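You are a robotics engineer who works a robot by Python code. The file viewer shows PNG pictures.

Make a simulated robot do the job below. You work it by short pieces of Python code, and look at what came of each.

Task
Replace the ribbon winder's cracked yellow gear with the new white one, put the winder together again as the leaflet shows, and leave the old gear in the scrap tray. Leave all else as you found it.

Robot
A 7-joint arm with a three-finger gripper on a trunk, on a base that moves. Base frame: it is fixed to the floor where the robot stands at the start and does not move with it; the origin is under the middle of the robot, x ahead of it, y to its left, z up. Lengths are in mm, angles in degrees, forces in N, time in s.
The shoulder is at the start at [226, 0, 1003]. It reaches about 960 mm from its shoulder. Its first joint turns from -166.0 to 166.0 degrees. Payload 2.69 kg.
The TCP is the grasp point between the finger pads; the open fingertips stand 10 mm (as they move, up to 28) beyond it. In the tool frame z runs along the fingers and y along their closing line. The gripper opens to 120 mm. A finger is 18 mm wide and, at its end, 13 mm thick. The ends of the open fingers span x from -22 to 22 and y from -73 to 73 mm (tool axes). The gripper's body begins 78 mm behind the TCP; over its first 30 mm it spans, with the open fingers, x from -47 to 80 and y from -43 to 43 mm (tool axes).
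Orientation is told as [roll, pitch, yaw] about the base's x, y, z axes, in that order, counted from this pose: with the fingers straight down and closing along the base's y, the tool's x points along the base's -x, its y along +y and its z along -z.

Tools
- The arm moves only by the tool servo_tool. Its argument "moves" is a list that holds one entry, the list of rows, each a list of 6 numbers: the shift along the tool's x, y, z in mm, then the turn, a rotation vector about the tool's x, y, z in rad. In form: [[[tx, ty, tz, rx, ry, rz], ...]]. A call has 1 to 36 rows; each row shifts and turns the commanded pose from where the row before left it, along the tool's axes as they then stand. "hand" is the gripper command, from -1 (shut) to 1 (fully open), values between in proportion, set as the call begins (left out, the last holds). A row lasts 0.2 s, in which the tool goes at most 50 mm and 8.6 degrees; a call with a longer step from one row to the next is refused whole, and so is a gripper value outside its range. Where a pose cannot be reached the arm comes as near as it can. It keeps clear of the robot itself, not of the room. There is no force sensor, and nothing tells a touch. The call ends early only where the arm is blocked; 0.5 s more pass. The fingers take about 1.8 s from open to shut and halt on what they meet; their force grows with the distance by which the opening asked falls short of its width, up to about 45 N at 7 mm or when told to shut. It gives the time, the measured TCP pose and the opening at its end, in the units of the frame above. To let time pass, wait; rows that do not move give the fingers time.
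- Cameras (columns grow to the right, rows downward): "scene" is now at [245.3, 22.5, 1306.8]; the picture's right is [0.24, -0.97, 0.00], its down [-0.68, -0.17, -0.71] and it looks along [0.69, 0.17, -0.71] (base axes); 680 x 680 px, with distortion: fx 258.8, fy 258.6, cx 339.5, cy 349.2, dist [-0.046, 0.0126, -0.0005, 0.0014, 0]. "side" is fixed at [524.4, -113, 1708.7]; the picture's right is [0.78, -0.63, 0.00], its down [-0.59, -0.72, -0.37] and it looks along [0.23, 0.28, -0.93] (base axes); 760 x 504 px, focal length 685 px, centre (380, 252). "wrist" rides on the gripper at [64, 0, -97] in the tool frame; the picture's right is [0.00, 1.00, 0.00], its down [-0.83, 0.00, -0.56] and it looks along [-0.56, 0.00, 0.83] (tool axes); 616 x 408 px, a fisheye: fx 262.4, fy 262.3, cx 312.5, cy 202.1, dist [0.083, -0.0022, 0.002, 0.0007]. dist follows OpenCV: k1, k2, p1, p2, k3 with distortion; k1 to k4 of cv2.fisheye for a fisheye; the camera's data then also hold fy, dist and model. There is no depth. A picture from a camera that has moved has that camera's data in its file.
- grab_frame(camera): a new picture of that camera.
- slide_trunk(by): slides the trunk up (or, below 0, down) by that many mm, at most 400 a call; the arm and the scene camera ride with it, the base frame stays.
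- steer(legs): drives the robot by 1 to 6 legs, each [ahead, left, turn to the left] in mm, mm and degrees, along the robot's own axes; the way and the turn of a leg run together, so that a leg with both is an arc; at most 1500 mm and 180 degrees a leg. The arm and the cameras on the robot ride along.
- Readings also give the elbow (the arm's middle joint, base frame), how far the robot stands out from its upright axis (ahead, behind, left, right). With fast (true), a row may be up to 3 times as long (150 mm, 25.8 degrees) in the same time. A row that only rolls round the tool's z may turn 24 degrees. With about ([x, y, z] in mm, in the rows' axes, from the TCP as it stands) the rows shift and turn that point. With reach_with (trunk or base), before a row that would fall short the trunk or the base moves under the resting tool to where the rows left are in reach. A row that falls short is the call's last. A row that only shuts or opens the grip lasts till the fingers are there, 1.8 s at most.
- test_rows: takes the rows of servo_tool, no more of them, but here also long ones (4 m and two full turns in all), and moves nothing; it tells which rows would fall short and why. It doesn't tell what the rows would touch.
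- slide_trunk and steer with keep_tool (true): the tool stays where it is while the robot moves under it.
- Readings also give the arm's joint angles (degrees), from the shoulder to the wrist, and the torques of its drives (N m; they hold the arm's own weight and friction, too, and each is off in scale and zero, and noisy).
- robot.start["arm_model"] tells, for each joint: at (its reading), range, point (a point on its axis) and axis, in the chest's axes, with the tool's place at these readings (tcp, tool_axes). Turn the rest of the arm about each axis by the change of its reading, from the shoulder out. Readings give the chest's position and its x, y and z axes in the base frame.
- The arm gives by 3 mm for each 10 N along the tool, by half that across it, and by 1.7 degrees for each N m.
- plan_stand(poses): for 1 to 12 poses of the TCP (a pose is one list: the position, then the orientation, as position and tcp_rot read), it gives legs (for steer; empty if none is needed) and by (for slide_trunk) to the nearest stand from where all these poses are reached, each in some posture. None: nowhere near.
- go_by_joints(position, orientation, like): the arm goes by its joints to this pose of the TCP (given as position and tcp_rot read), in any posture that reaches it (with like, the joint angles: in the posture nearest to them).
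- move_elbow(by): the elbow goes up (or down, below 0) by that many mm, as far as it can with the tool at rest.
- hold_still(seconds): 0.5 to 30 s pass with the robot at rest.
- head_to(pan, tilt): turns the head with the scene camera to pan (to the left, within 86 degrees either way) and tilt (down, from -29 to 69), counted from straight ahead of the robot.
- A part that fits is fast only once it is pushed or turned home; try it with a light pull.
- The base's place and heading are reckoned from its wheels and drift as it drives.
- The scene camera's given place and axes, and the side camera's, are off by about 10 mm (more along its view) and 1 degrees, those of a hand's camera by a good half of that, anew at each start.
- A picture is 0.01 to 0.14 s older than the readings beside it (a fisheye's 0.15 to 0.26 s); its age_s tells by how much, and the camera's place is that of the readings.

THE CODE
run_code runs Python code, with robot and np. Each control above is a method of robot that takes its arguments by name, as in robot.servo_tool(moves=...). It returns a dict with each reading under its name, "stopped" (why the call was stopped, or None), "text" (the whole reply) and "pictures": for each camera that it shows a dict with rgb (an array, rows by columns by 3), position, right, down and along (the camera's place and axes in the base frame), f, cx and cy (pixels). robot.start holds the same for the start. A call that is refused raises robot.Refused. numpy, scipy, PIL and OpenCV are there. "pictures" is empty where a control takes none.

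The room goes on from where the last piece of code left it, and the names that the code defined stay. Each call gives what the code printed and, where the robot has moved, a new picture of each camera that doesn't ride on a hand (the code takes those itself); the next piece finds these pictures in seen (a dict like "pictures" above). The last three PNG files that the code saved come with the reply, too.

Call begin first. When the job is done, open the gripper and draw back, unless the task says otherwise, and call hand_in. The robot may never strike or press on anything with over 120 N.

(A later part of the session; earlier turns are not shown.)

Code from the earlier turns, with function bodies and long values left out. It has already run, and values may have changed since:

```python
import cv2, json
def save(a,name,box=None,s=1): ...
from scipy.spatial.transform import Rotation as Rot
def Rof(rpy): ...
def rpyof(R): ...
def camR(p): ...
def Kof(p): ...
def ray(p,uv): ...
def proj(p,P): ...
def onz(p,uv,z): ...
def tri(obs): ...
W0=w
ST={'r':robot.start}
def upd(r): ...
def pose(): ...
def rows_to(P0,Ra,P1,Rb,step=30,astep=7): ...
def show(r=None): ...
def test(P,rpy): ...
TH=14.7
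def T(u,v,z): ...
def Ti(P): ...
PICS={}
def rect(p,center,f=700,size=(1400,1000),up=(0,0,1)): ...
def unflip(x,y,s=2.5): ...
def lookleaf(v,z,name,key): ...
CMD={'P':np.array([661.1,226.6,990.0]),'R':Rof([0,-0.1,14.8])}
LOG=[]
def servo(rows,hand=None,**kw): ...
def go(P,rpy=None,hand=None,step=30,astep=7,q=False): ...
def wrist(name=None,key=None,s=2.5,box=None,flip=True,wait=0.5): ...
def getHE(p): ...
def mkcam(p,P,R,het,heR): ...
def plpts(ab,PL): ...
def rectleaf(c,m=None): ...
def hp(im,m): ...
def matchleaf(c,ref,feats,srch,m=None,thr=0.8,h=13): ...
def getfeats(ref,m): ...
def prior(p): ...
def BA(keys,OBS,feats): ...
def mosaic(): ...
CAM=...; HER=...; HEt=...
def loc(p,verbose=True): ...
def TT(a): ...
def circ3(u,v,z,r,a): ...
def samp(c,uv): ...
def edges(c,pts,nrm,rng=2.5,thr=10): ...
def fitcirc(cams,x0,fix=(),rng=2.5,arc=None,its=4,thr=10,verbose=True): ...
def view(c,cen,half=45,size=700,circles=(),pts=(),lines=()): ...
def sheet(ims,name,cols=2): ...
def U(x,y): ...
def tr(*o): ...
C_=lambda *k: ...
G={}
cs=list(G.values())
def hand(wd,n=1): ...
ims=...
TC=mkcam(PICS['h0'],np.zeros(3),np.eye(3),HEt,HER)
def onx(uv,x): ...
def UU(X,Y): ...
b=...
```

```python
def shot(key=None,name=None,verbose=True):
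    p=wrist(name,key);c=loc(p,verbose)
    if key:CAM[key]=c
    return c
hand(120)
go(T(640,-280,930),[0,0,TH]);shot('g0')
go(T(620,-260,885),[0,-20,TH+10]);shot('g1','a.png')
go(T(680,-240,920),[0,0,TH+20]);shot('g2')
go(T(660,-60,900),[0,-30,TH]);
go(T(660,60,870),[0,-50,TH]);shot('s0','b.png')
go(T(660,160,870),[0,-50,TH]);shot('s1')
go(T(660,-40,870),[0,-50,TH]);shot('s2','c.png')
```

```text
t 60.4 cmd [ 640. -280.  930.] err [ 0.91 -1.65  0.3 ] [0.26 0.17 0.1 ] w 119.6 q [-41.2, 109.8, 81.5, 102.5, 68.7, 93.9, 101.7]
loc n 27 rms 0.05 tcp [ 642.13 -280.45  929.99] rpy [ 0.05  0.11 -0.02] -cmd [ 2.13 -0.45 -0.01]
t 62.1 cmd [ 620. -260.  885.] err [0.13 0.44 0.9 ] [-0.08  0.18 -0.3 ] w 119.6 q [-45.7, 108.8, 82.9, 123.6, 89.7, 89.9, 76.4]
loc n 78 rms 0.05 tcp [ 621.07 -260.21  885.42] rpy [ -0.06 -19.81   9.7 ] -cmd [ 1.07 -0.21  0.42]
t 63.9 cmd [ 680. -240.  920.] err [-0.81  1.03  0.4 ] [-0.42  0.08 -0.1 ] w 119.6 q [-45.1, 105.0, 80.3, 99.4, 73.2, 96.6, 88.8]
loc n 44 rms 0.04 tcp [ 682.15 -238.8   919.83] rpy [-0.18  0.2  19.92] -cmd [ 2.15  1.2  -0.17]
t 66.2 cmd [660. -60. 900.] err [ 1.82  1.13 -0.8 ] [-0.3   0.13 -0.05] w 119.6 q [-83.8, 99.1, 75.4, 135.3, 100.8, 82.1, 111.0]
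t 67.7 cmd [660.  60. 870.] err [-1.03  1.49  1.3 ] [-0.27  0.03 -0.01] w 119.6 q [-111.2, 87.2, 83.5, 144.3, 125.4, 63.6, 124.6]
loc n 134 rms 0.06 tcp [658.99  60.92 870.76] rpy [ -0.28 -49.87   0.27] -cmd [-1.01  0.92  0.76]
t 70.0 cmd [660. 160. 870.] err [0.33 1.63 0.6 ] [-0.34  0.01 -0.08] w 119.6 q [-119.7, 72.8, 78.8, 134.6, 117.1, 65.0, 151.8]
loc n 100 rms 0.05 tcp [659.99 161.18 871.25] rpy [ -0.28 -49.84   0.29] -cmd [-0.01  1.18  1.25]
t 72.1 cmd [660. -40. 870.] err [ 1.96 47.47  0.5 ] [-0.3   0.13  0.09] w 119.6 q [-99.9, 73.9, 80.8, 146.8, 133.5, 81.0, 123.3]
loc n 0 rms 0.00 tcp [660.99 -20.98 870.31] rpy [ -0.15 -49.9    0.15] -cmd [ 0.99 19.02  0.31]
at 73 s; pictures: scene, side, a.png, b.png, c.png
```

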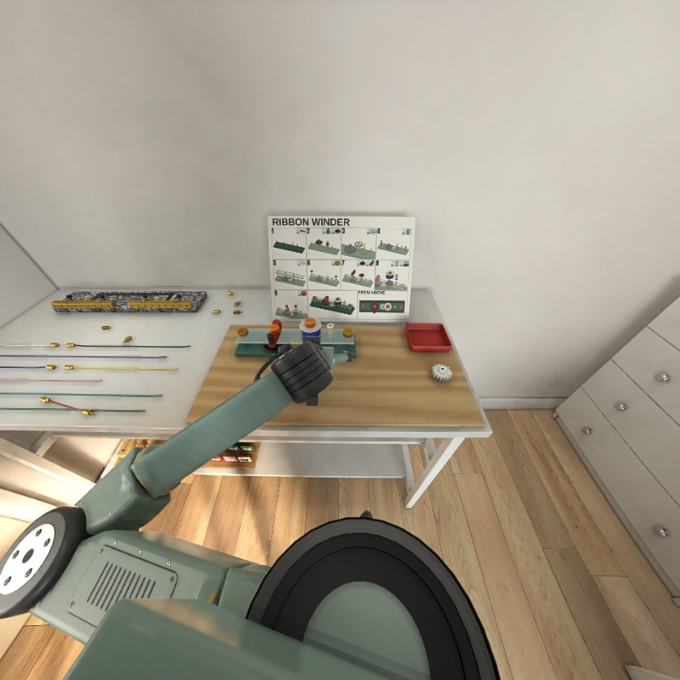

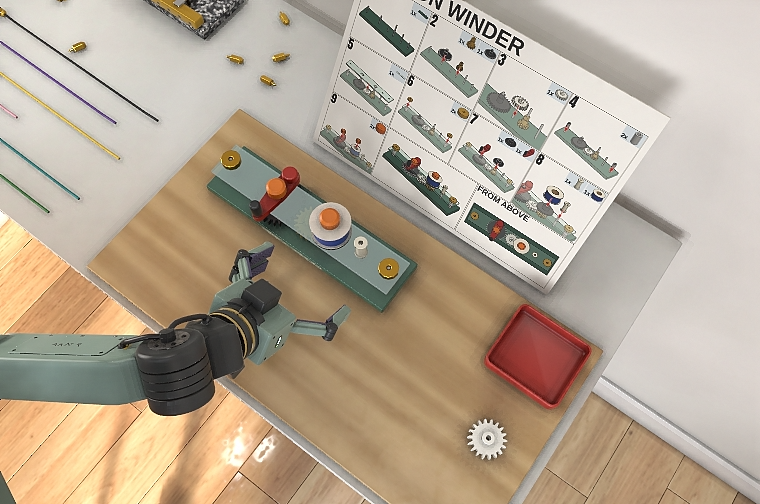

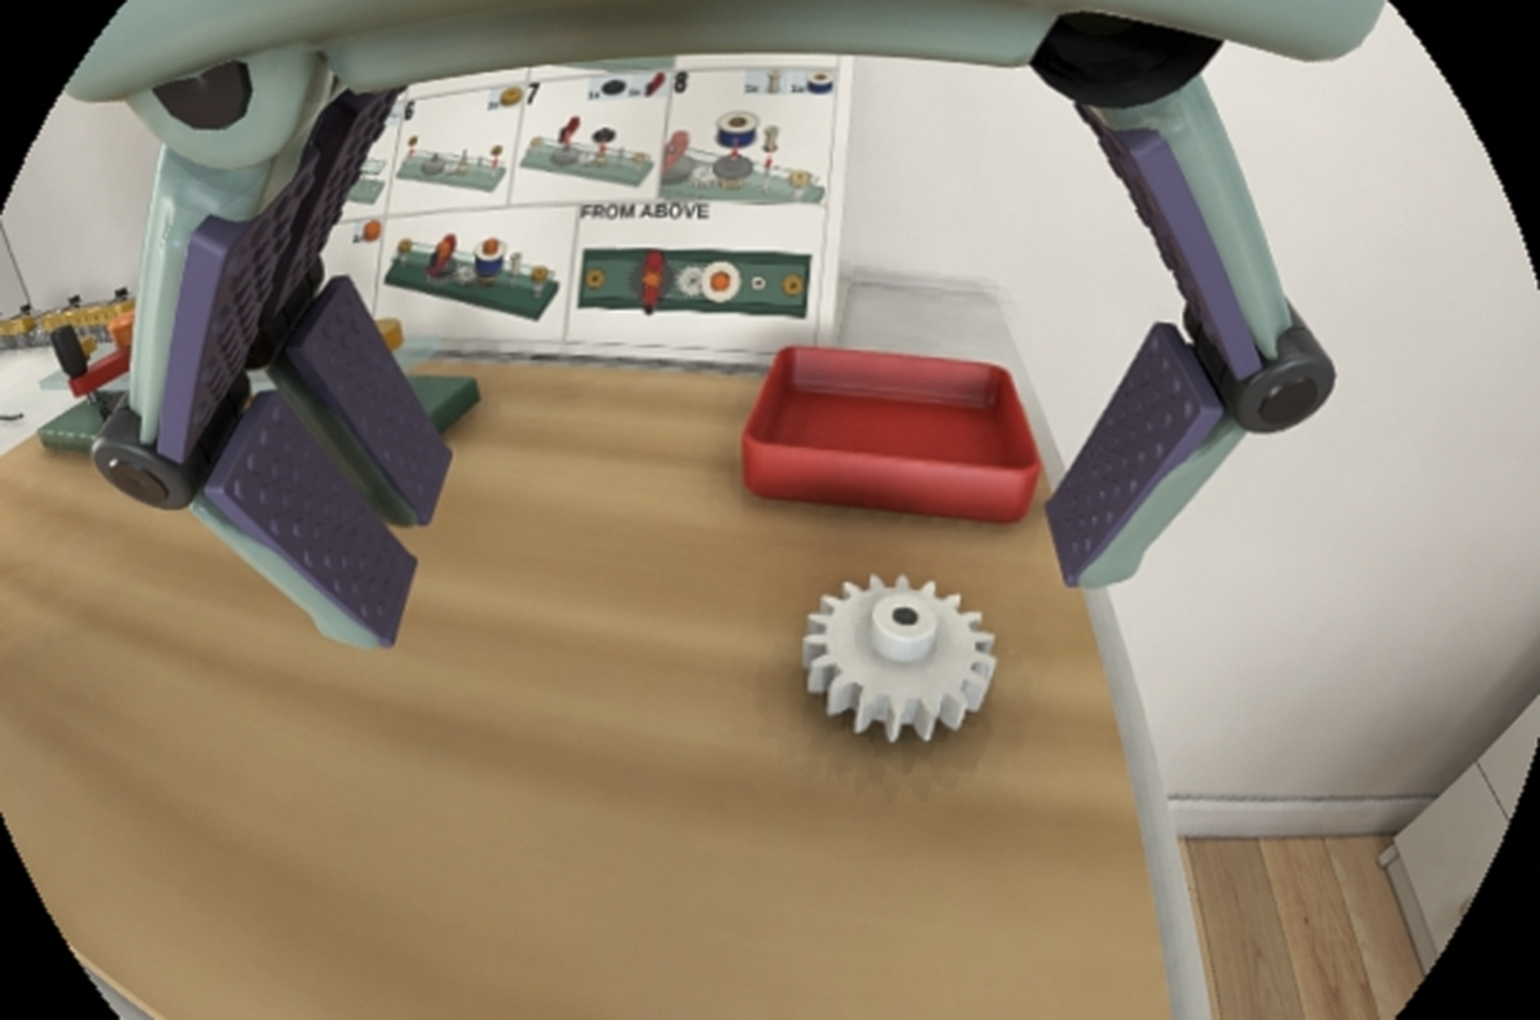

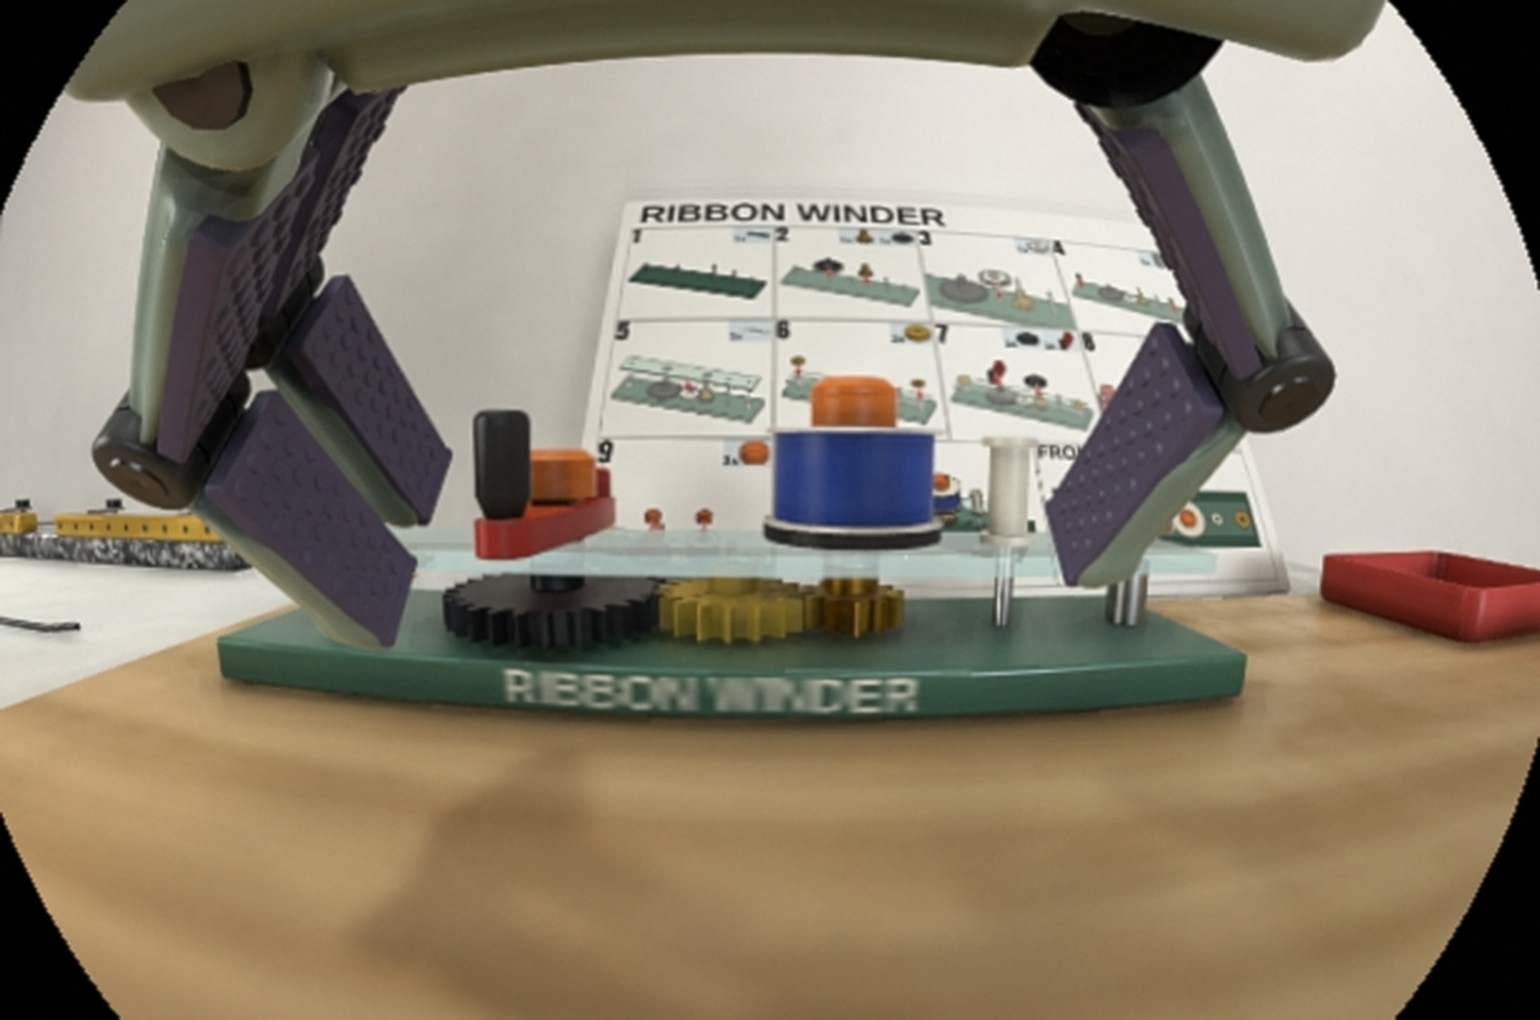

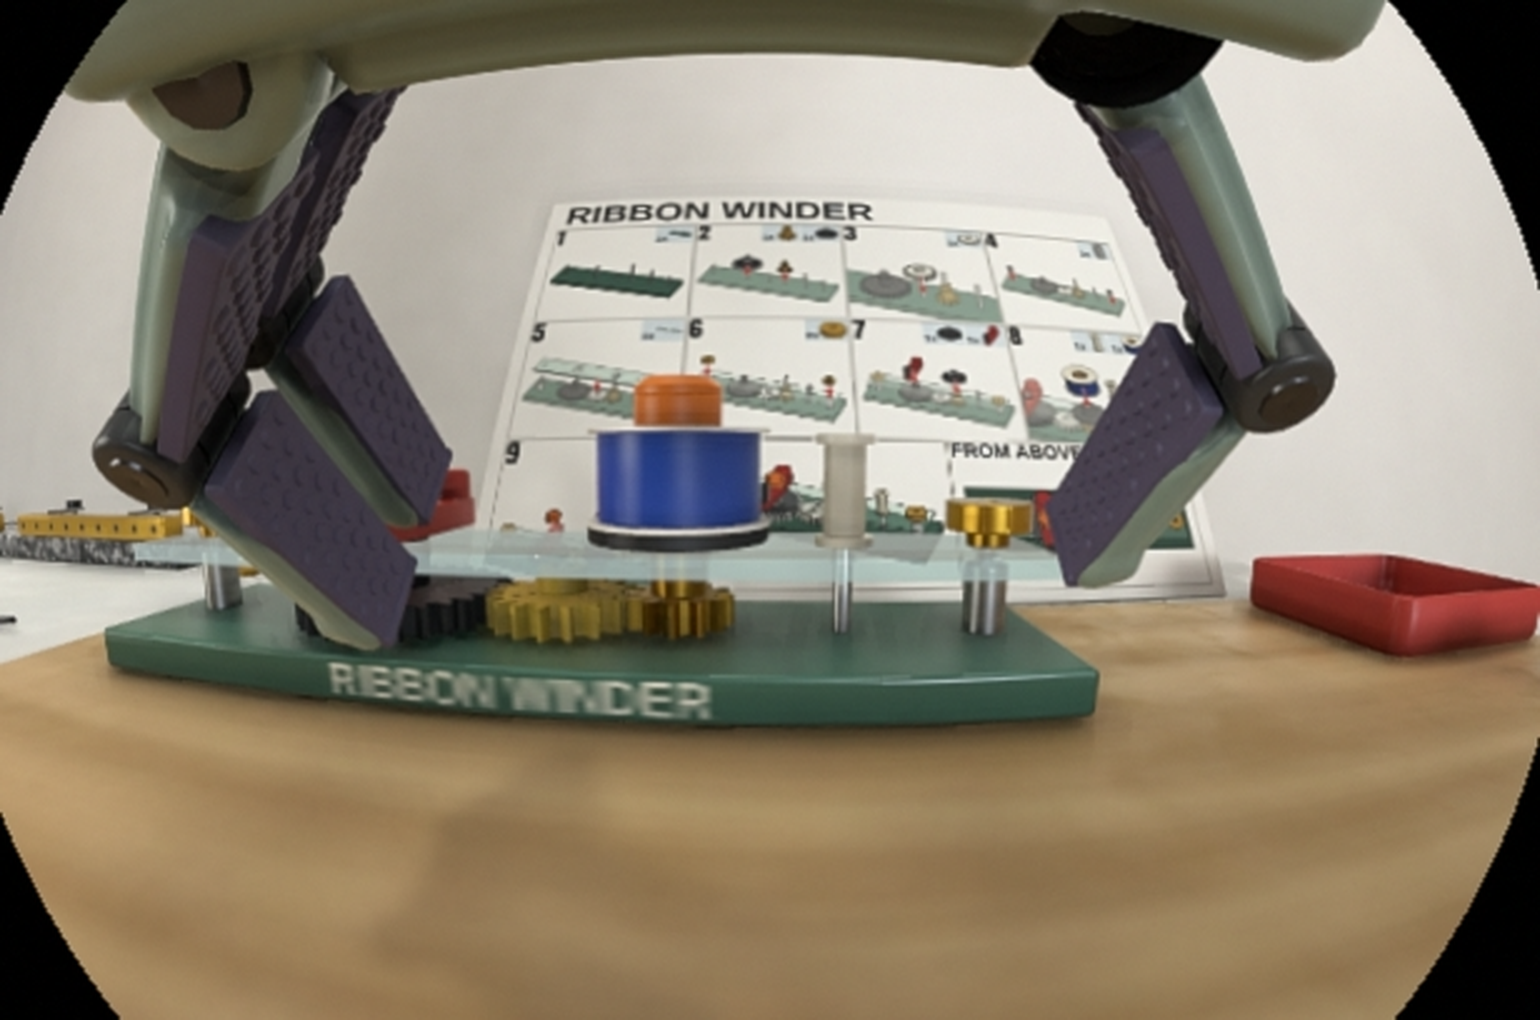

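```python
PICS['s2'].pop('cmd');CAM['s2']=loc(PICS['s2'])
CMD['P'],CMD['R']=CAM['s2']['P'].copy(),CAM['s2']['R'].copy()
def servo(rows,hand=None,**kw):
    if hand is not None: kw['hand']=float(hand)
    r=upd(robot.servo_tool(moves=[rows],**kw))
    for x in rows:
        CMD['P']=CMD['P']+CMD['R']@np.array(x[:3]);CMD['R']=CMD['R']@Rot.from_rotvec(x[3:]).as_matrix()
    P,R=pose();LOG.append((r['time_s'],CMD['P'].copy(),P-CMD['P'],np.degrees(Rot.from_matrix(R@CMD['R'].T).as_rotvec())))
    extra=[l for l in r['text'].split('\n') if l.split(':')[0] not in robot.start]
    if extra: print('NOTE',extra)
    if r['stopped'] or np.linalg.norm(P-CMD['P'])>12:
        print('STOPPED',r['stopped'],Ti(P-CMD['P']));CMD['P'],CMD['R']=pose();raise RuntimeError('short')
    return r
go(T(660,40,900),[0,-35,TH]);go(T(680,30,960),[0,0,TH]);c=shot('t0')
def onu(c,uv,u):
    d=Ti(ray(c,uv)[0]);o=Ti(c['position']);return o+d*(u-o[0])/d[0]
print('base corner bottom R',tr(('s0',1243,693),('s2',1095,714),('c3',988,709)))
print('base corner bottom L',tr(('s0',222,680),('s2',109,665),('c3',237,676)))
print('base corner top R',tr(('s0',1246,655),('s2',1098,673),('c3',990,688)))
def elev(c,u,v0,v1,z0,z1,s=8):
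    V,Z=np.meshgrid(np.arange(v0,v1,-1/s),np.arange(z1,z0,-1/s))
    uv=proj(c,TT(np.stack([V*0+u,V,Z],-1)).reshape(-1,3)).reshape(*V.shape,2).astype(np.float32)
    im=cv2.remap(c['rgb'],uv[...,0],uv[...,1],cv2.INTER_CUBIC)
    for z in range(int(np.ceil(z0/5)*5),int(z1),5):
        y=int((z1-z)*s)
        for x in range(0,im.shape[1],10*s):cv2.line(im,(x,y),(x+(10 if z%10==0 else 4),y),(255,0,255),1)
        if z%10==0:cv2.putText(im,str(z),(12,y+4),0,0.45,(255,0,0),1)
    for v in range(int(v0//10*10),int(v1),-10):cv2.putText(im,'|%d'%v,(int((v0-v)*s)-2,12),0,0.4,(255,0,0),1)
    return im
sheet([elev(CAM['s2'],753.3,100,-100,810,910),elev(CAM['s1'],754,240,40,810,910)],'a.png',1)
```

```text
loc n 151 rms 0.07 tcp [663.14   6.95 870.93] rpy [ -0.28 -49.85   0.29] -cmd 
NOTE ["joints allow a turn about the tool's z of: [40.0, -310.0]"]
t 73.6 cmd [660.  40. 900.] err [0.47 2.39 0.2 ] [-0.08  0.29  0.1 ] w 119.6 q [-97.2, 82.4, 69.8, 136.0, 107.9, 87.5, 130.4]
NOTE ["joints allow a turn about the tool's z of: [30.0, -60.0]"]
t 75.2 cmd [680.  30. 960.] err [-1.22  0.97 -1.6 ] [0.05 0.22 0.1 ] w 119.6 q [-79.4, 106.1, 74.1, 102.1, 70.6, 101.8, 138.4]
loc n 69 rms 0.05 tcp [679.91  30.93 958.58] rpy [ 0.07  0.16 -0.04] -cmd [-0.09  0.93 -1.42]
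base corner bottom R (array([711.94, -90.02, 811.15]), array([0.25, 0.51, 0.46]))
base corner bottom L (array([714.14, 231.79, 809.62]), array([0.8 , 0.35, 0.63]))
base corner top R (array([710.97, -88.15, 823.6 ]), array([0.34, 0.23, 0.14]))
at 76 s; pictures: scene, side, a.png
```

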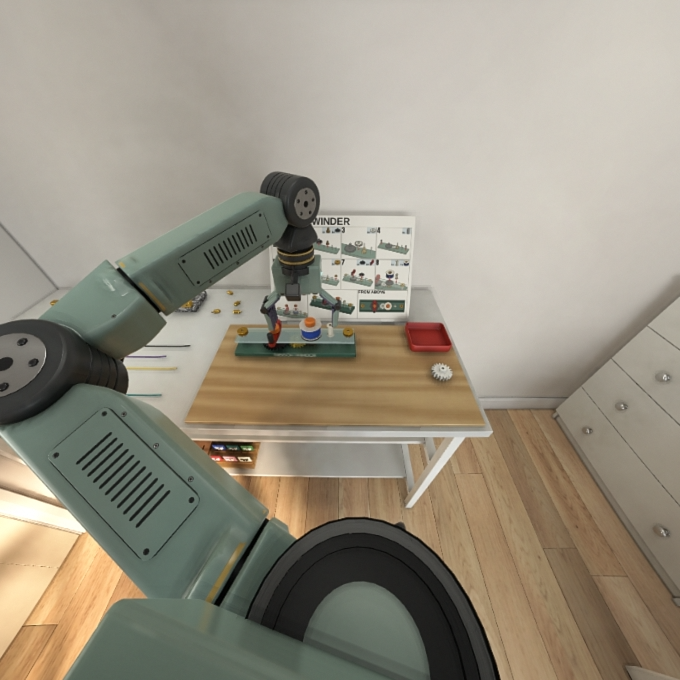

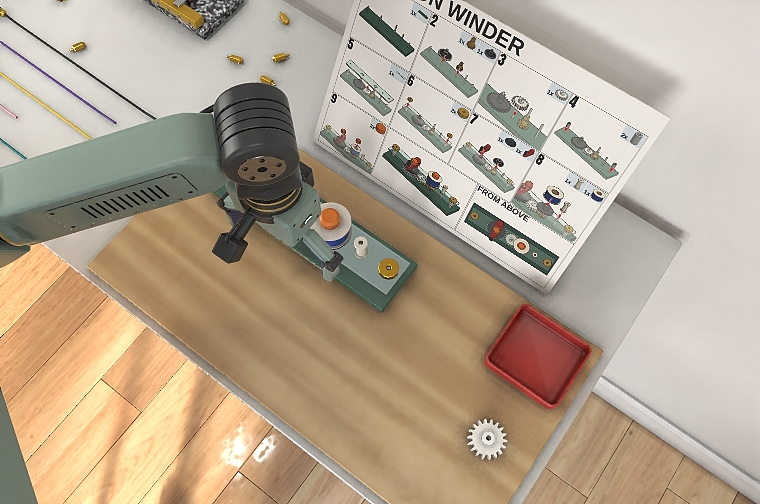

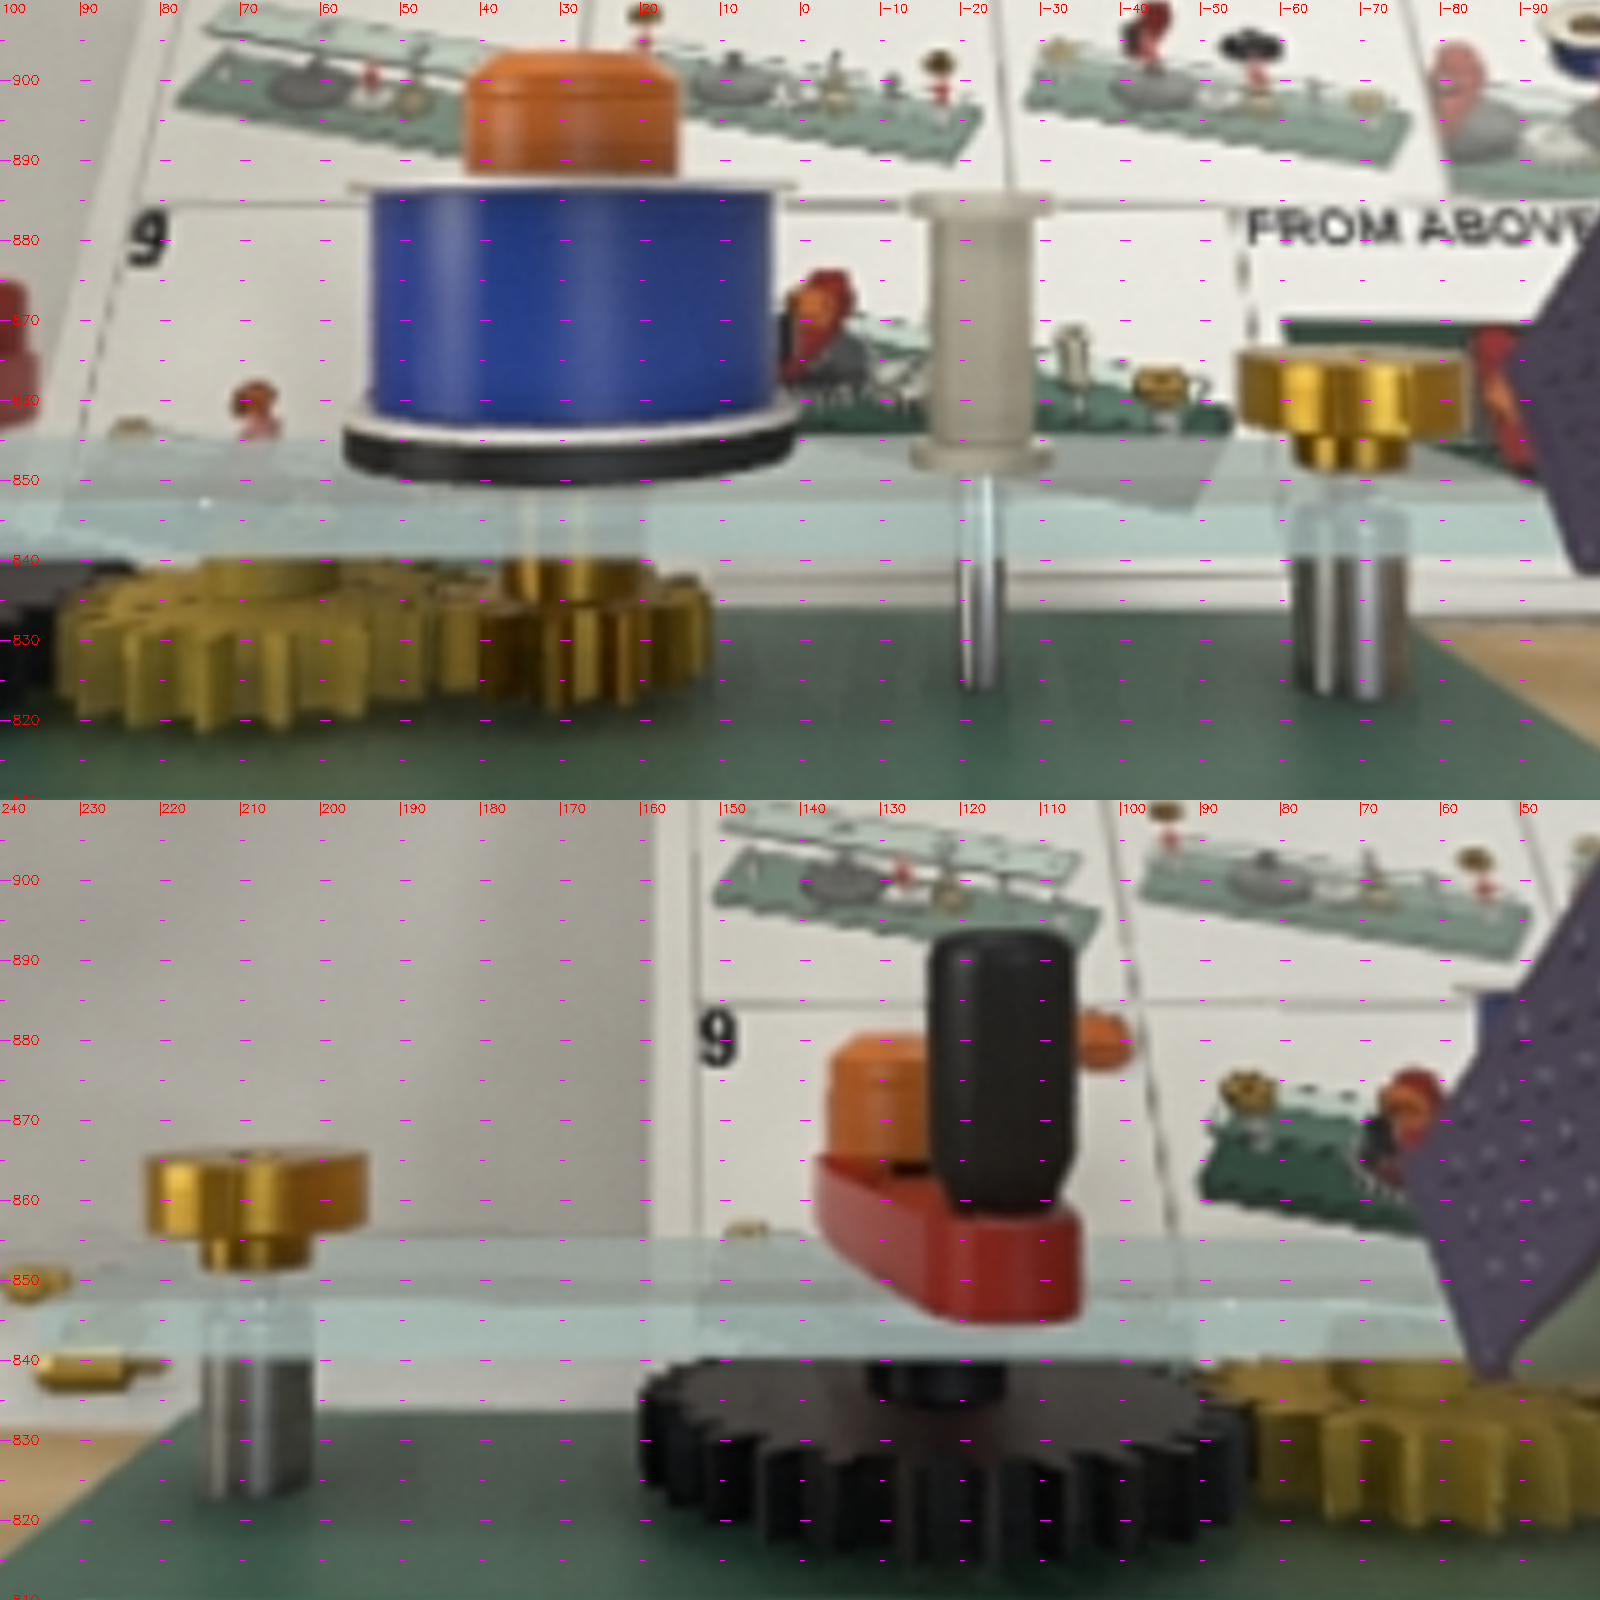

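```python
def servo(rows,hand=None,**kw):
    if hand is not None: kw['hand']=float(hand)
    r=upd(robot.servo_tool(moves=[rows],**kw))
    for x in rows:
        CMD['P']=CMD['P']+CMD['R']@np.array(x[:3]);CMD['R']=CMD['R']@Rot.from_rotvec(x[3:]).as_matrix()
    P,R=pose();LOG.append((r['time_s'],CMD['P'].copy(),P-CMD['P'],np.degrees(Rot.from_matrix(R@CMD['R'].T).as_rotvec())))
    extra=[l for l in r['text'].split('\n') if l.split(':')[0] not in robot.start and not l.startswith('joints allow')]
    if extra: print('NOTE',extra)
    if r['stopped'] or np.linalg.norm(P-CMD['P'])>12:
        print('STOPPED',r['stopped'],Ti(P-CMD['P']));CMD['P'],CMD['R']=pose();raise RuntimeError('short')
    return r
def rel(du=0,dv=0,dz=0,dyaw=0,step=10,hand=None,astep=7):
    return go(CMD['P']+T(du,dv,dz),Rot.from_euler('z',dyaw,degrees=True).as_matrix()@CMD['R'],step=step,q=True,hand=hand,astep=astep)
def fine(uvz,yaw=0,tol=0.3,n=4,key=None,zt=0.5):
    for i in range(n):
        c=shot(key,verbose=False);e=np.array(uvz,float)-Ti(c['P']);er=Rot.from_matrix(Rof([0,0,TH+yaw])@c['R'].T).as_rotvec()
        print(' fine n',c['n'],'e',e,'rot',np.degrees(er),'cmd',Ti(CMD['P']))
        if c['n']<6 or (np.abs(e[:2]).max()<tol and abs(e[2])<zt and np.degrees(np.abs(er).max())<0.25) or i==n-1:break
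        go(CMD['P']+T(*e),Rot.from_rotvec(er*0.8).as_matrix()@CMD['R'],q=True)
    return c
G['wg']=fitcirc(C_('g0','g1','g2'),(652,-296,833,8.5))
G['wgh']=fitcirc(C_('g0','g1','g2'),(652,-296,833,3.3))
sheet([view(CAM[k],(652,-296,825),35,600,[G['wg'],G['wgh'],(*G['wg'][:2],824,25),(*G['wg'][:2],812,25)]) for k in('g0','g1','g2')],'b.png',3)
hand(46)
go(T(753.4,28,950),[0,0,TH]);fine((753.4,28,950))
rel(dz=-32.5,step=6);c=fine((753.4,28,917.5),key='capS0')
sheet([view(c,(753.4,28,895),45,800,[G['capS'],G['spool']])],'a.png',1)
```

```text
circle [ 651.94 -295.42  835.99    8.04] n 189 mad 0.14
circle [ 652.22 -295.55  836.25    3.18] n 216 mad 0.15
t 78.2 cmd [753.4  28.  950. ] err [-0.74  1.26 -1.8 ] [ 0.12  0.34 -0.  ] w 45.7 q [-69.2, 105.3, 79.1, 86.7, 74.9, 101.8, 144.8]
 fine n 77 e [ 0.75 -1.29  2.18] rot [-0.08 -0.1   0.03] cmd [753.4  28.  950. ]
 fine n 78 e [-0.21  0.63  0.02] rot [-0.08 -0.03  0.01] cmd [754.15  26.71 952.18]
 fine n 79 e [-0.22 -0.39  0.06] rot [-0.07 -0.05  0.01] cmd [753.94  27.34 952.2 ]
 fine n 79 e [-0.21 -0.38  0.03] rot [-0.08 -0.04  0.01] cmd [753.72  26.94 952.26]
 fine n 67 e [-0.16  0.07 -0.78] rot [-0.07 -0.06  0.04] cmd [753.72  26.94 919.76]
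 fine n 66 e [-0.15  0.06  0.22] rot [-0.07 -0.03  0.03] cmd [753.56  27.02 918.98]
at 84 s; pictures: scene, side, b.png, a.png
```

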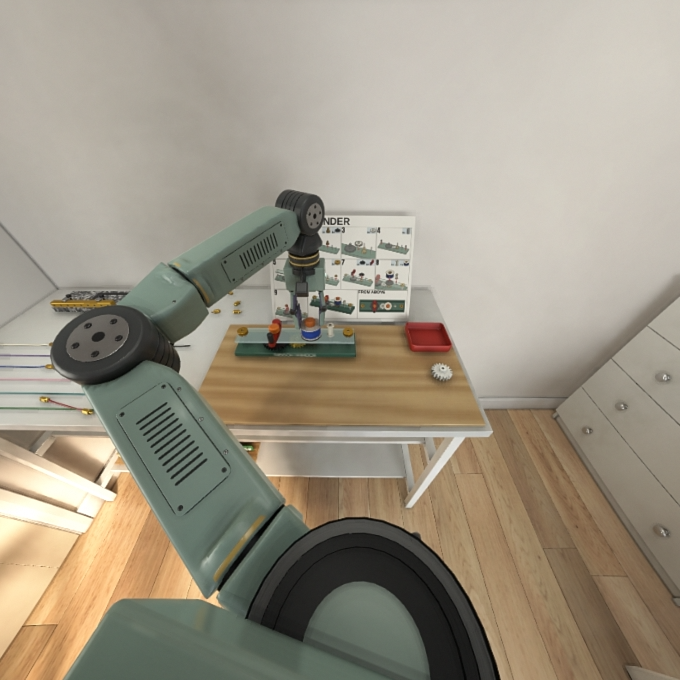

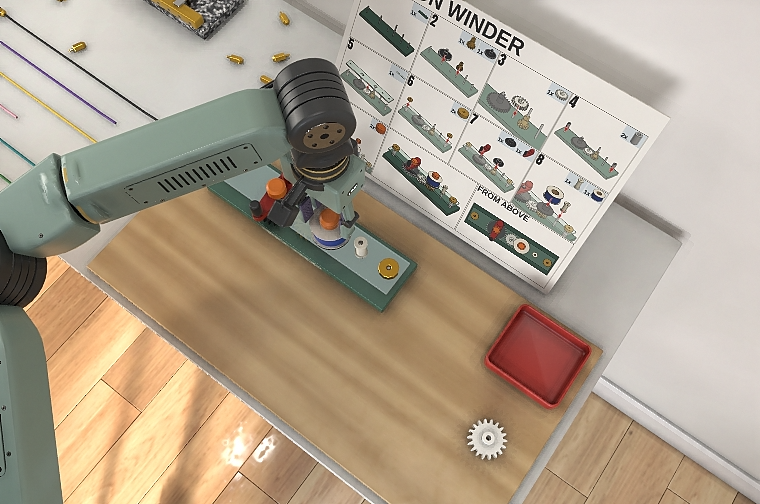

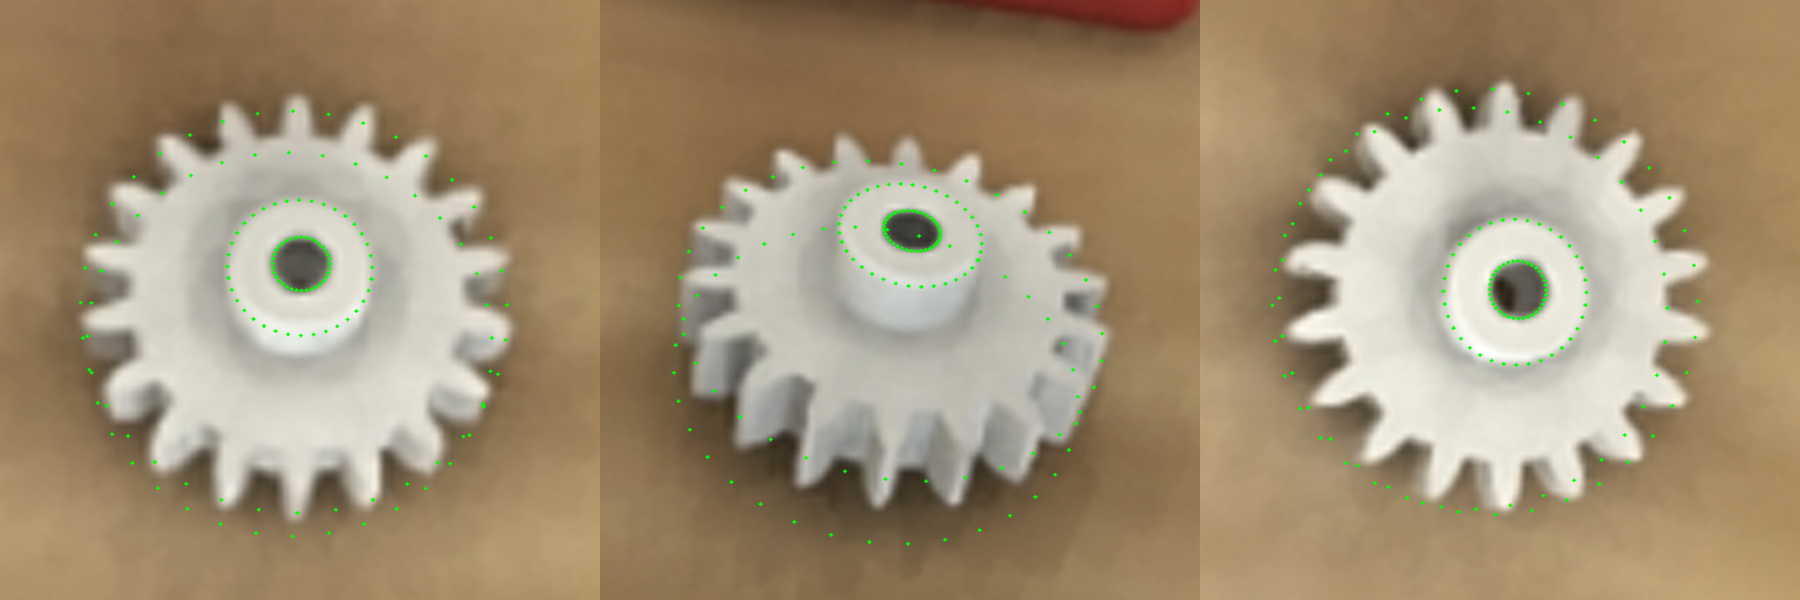

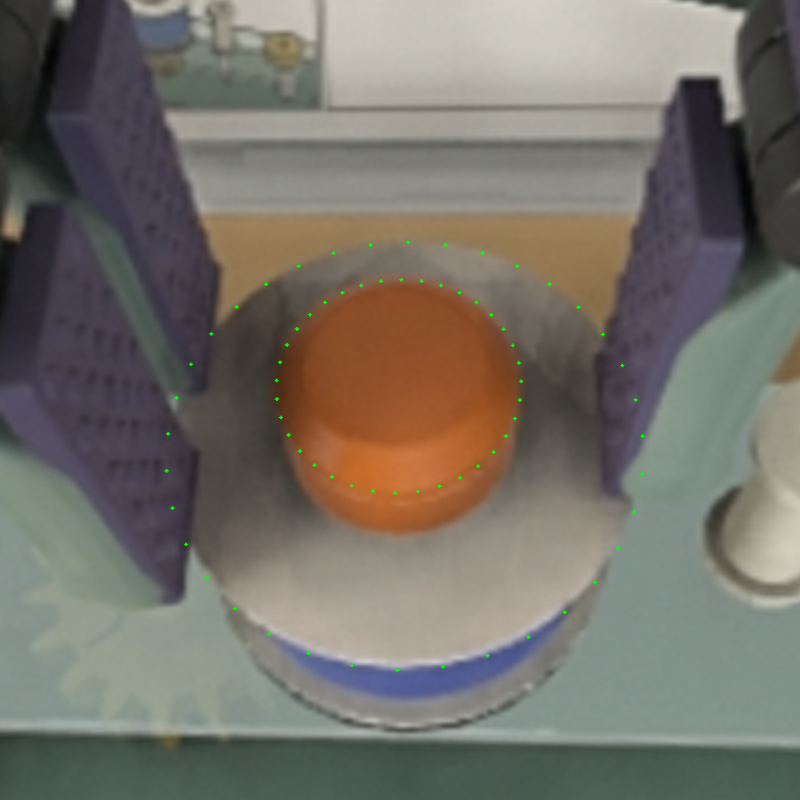

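```python
def stat(c=None,tag=''):
    c=c or shot(verbose=False)
    print(tag,'n',c['n'],'true',Ti(c['P']),'true-cmd',Ti(c['P']-CMD['P']),'rpy',rpyof(c['R'])-[0,0,TH],'w',ST['r']['width'],'tq',ST['r']['joint torques']);return c
stat(tag='before')
hand(18,2);c1=stat(tag='grip');CAM['capS1']=c1
cs=[c1]
for i in range(3):
    rel(dz=1.5);cs.append(stat(tag='up'))
sheet([view(c,(753.4,28,890),50,600,[G['capS'],G['spool']]) for c in cs],'a.png',2)
```

```text
before n 66 true [753.55  27.96 917.3 ] true-cmd [-0.01  0.94 -1.68] rpy [ 0.07  0.02 -0.03] w 45.6 tq [0.49, 18.25, -9.93, -1.86, 0.05, 0.16, -0.05]
grip n 63 true [753.73  27.93 917.36] true-cmd [ 0.17  0.92 -1.62] rpy [-0.59  0.04  0.03] w 26.3 tq [0.5, 18.7, -9.68, -1.75, 0.21, 0.23, 0.01]
up n 63 true [753.74  27.91 917.33] true-cmd [ 0.18  0.89 -3.15] rpy [-0.54  0.05 -0.02] w 26.3 tq [0.65, 19.29, -10.82, -2.11, 0.17, 0.16, -0.03]
up n 63 true [753.78  27.93 917.32] true-cmd [ 0.21  0.91 -4.66] rpy [-0.58  0.11  0.02] w 26.3 tq [1.02, 18.47, -10.1, -1.83, -0.11, 0.22, 0.01]
up n 69 true [753.79  28.35 922.51] true-cmd [ 0.23  1.33 -0.97] rpy [-0.49  0.02 -0.02] w 26.3 tq [0.3, 18.58, -9.81, -1.92, 0.14, 0.19, -0.04]
at 89 s; pictures: scene, side, a.png
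```

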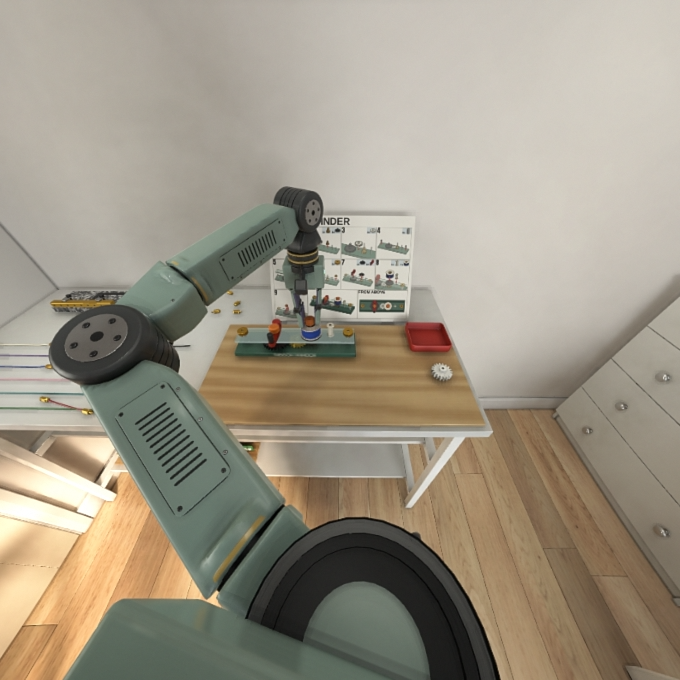

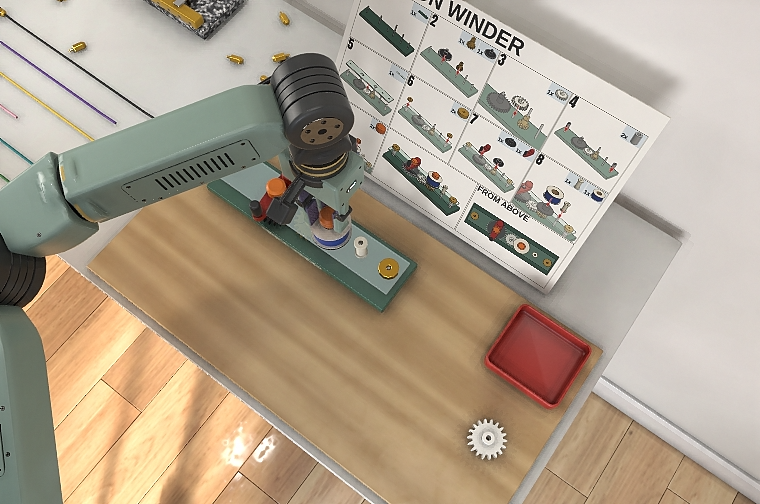

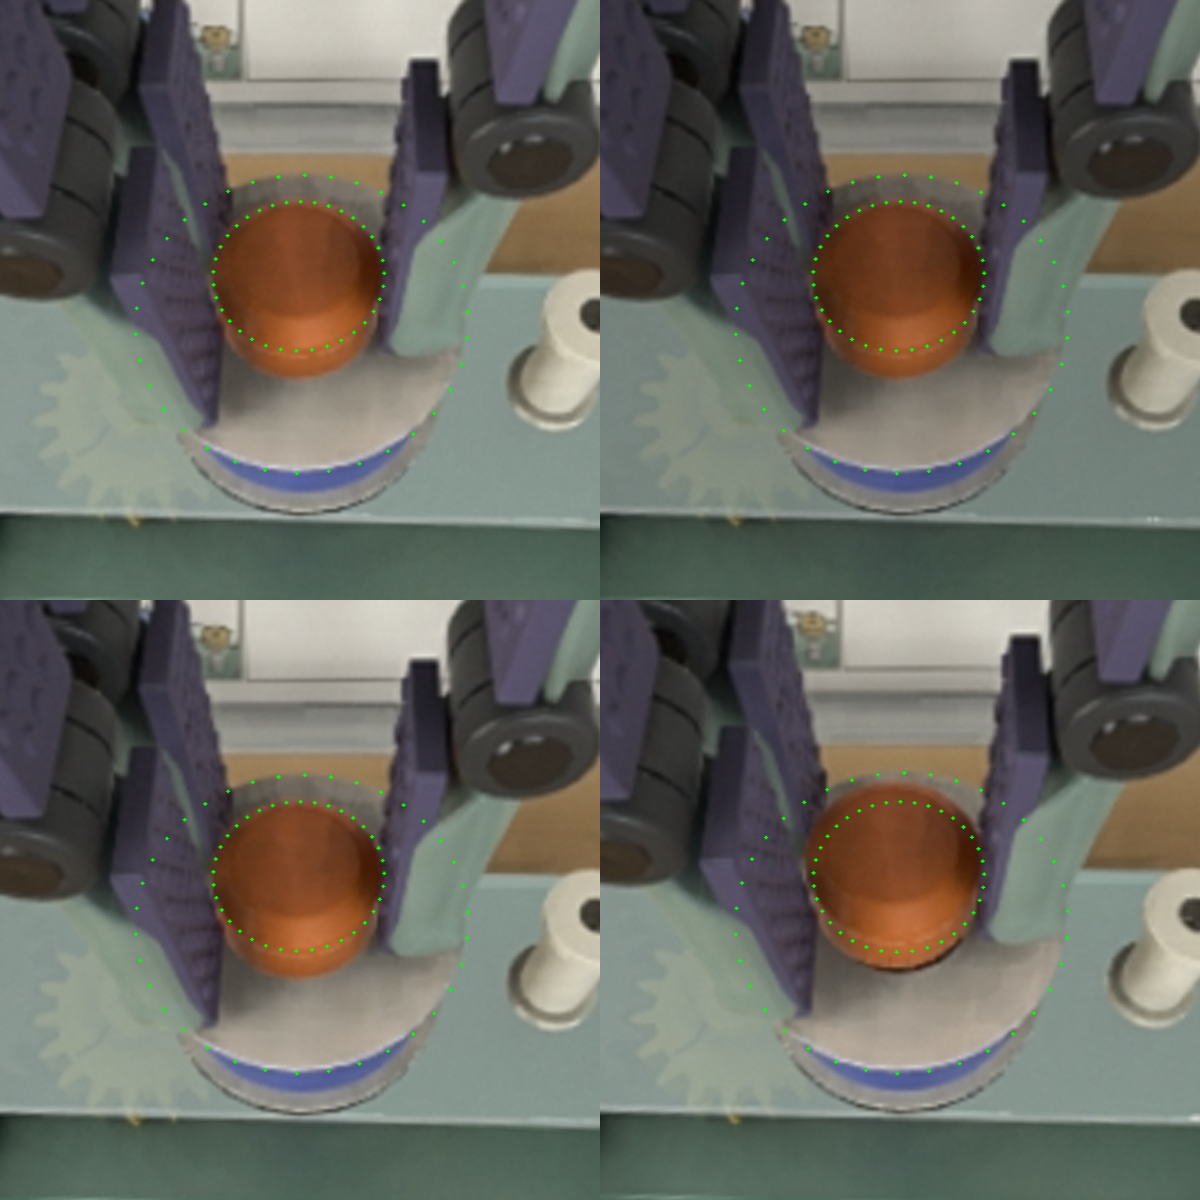

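```python
GR={'capS':c1}
rel(dz=10,step=3);stat()
rel(dz=25,step=8);c=stat();CAM['capS2']=c
sheet([view(c,(753.4,28,900),55,900,[G['spool']])],'a.png',1)
```

```text
n 73 true [753.76  27.95 932.09] true-cmd [ 0.2   0.93 -1.39] rpy [-0.47  0.02 -0.02] w 26.3 tq [0.56, 17.88, -9.91, -1.91, 0.04, 0.14, -0.04]
 n 77 true [753.48  28.32 956.7 ] true-cmd [-0.08  1.31 -1.78] rpy [-0.44  0.02  0.02] w 26.3 tq [0.52, 18.28, -9.71, -2.03, 0.04, 0.12, -0.04]
at 93 s; pictures: scene, side, a.png
```

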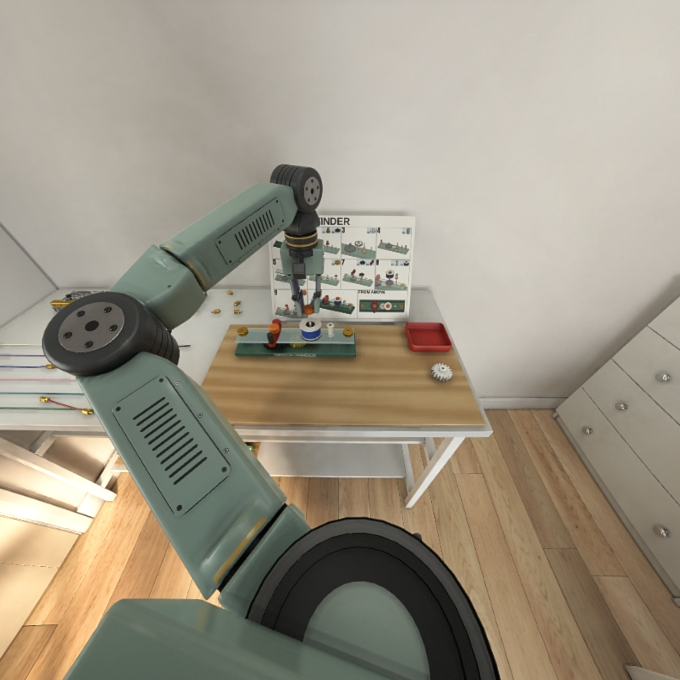

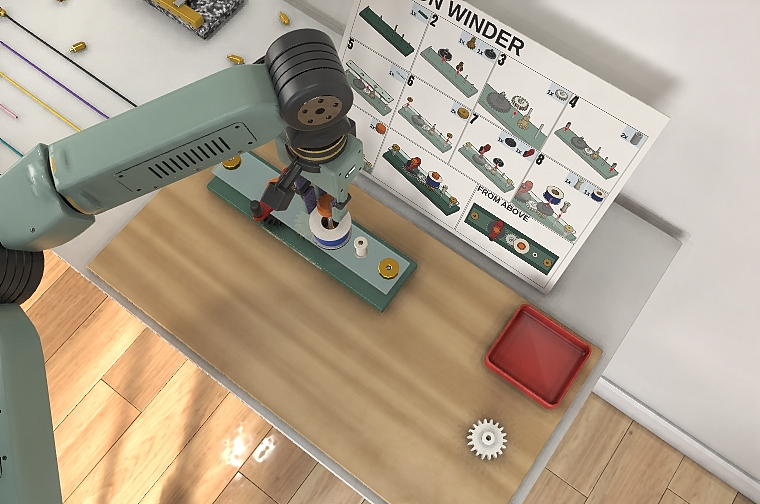

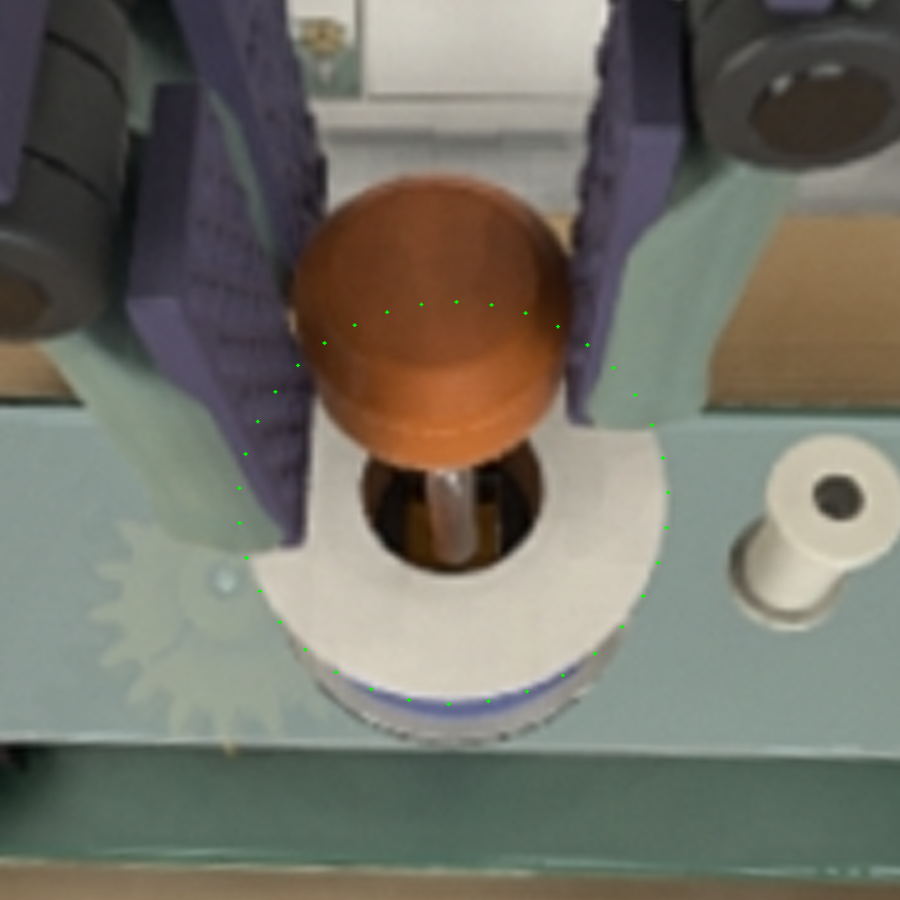

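```python
print('board FL',tr(('c8',476,245),('c9',428,357)),'FR',Ti(onz(mkcam(W0,np.array(robot.start['position']),Rof([0,0,0.1]),HEt,HER),(268,153),812)))
go(T(650,-30,957),[0,0,TH]);go(T(650,-30,852),step=20);fine((650,-30,850),tol=0.8,zt=1)
for i in range(10):
    rel(dz=-1.5);c=stat()
    if i==0:b=Ti(c['P']-CMD['P'])[2]
    if Ti(c['P']-CMD['P'])[2]>b+1.2:break
sheet([view(c,(650,-30,820),55,700)],'a.png',1)
```

```text
board FL (array([524.71, 280.84, 812.31]), array([0.5, 0.5])) FR [ 515.01 -353.29  812.  ]
t 94.1 cmd [650. -30. 957.] err [-0.17  3.43 -0.7 ] [0.07 0.12 0.1 ] w 26.3 q [-77.2, 107.2, 72.9, 109.9, 67.8, 99.6, 128.2]
t 95.8 cmd [650. -30. 852.] err [-0.8   1.84 -2.2 ] [0.05 0.22 0.1 ] w 26.3 q [-77.7, 99.7, 83.2, 116.4, 78.2, 91.9, 125.8]
 fine n 0 e [ 0.4  -0.53 -1.04] rot [-0.01 -0.08 -0.02] cmd [650. -30. 852.]
 n 0 true [649.68 -29.55 850.15] true-cmd [-0.32  0.45 -0.35] rpy [0.03 0.09 0.03] w 26.3 tq [0.56, 14.56, -9.8, -1.75, 0.01, 0.16, -0.06]
 n 0 true [649.62 -29.72 848.41] true-cmd [-0.38  0.28 -0.59] rpy [0.01 0.1  0.04] w 26.3 tq [0.55, 14.65, -9.79, -1.8, 0.01, 0.17, -0.02]
 n 0 true [649.84 -29.33 846.92] true-cmd [-0.16  0.67 -0.58] rpy [0.03 0.09 0.03] w 26.3 tq [0.52, 14.61, -9.82, -1.78, 0.01, 0.15, -0.05]
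 n 0 true [649.18 -29.58 845.41] true-cmd [-0.82  0.42 -0.59] rpy [0.02 0.09 0.04] w 26.3 tq [0.59, 14.59, -9.79, -1.76, 0.03, 0.15, -0.03]
 n 0 true [649.1  -29.63 844.41] true-cmd [-0.9   0.37 -0.09] rpy [0.03 0.1  0.03] w 26.3 tq [0.57, 14.65, -9.82, -1.76, 0.02, 0.16, -0.04]
 n 0 true [649.09 -29.56 842.46] true-cmd [-0.91  0.44 -0.54] rpy [0.03 0.1  0.03] w 26.3 tq [0.49, 14.73, -9.71, -1.73, 0.02, 0.16, -0.03]
 n 0 true [649.23 -29.55 840.99] true-cmd [-0.77  0.45 -0.51] rpy [0.02 0.09 0.04] w 26.3 tq [0.61, 14.6, -9.76, -1.56, 0.01, 0.15, -0.06]
 n 0 true [649.18 -29.24 839.81] true-cmd [-0.82  0.76 -0.19] rpy [0.03 0.1  0.03] w 26.3 tq [0.46, 14.65, -9.78, -1.62, 0.0, 0.16, -0.04]
 n 0 true [649.25 -29.65 838.83] true-cmd [-0.75  0.35  0.33] rpy [-0.    0.08  0.05] w 26.3 tq [0.63, 14.22, -9.24, -1.53, -0.01, 0.16, -0.05]
 n 0 true [649.64 -29.35 837.6 ] true-cmd [-0.36  0.65  0.6 ] rpy [-0.02  0.08  0.01] w 26.3 tq [0.73, 13.57, -8.16, -1.53, 0.21, -0.01, -0.05]
at 106 s; pictures: scene, side, a.png
```

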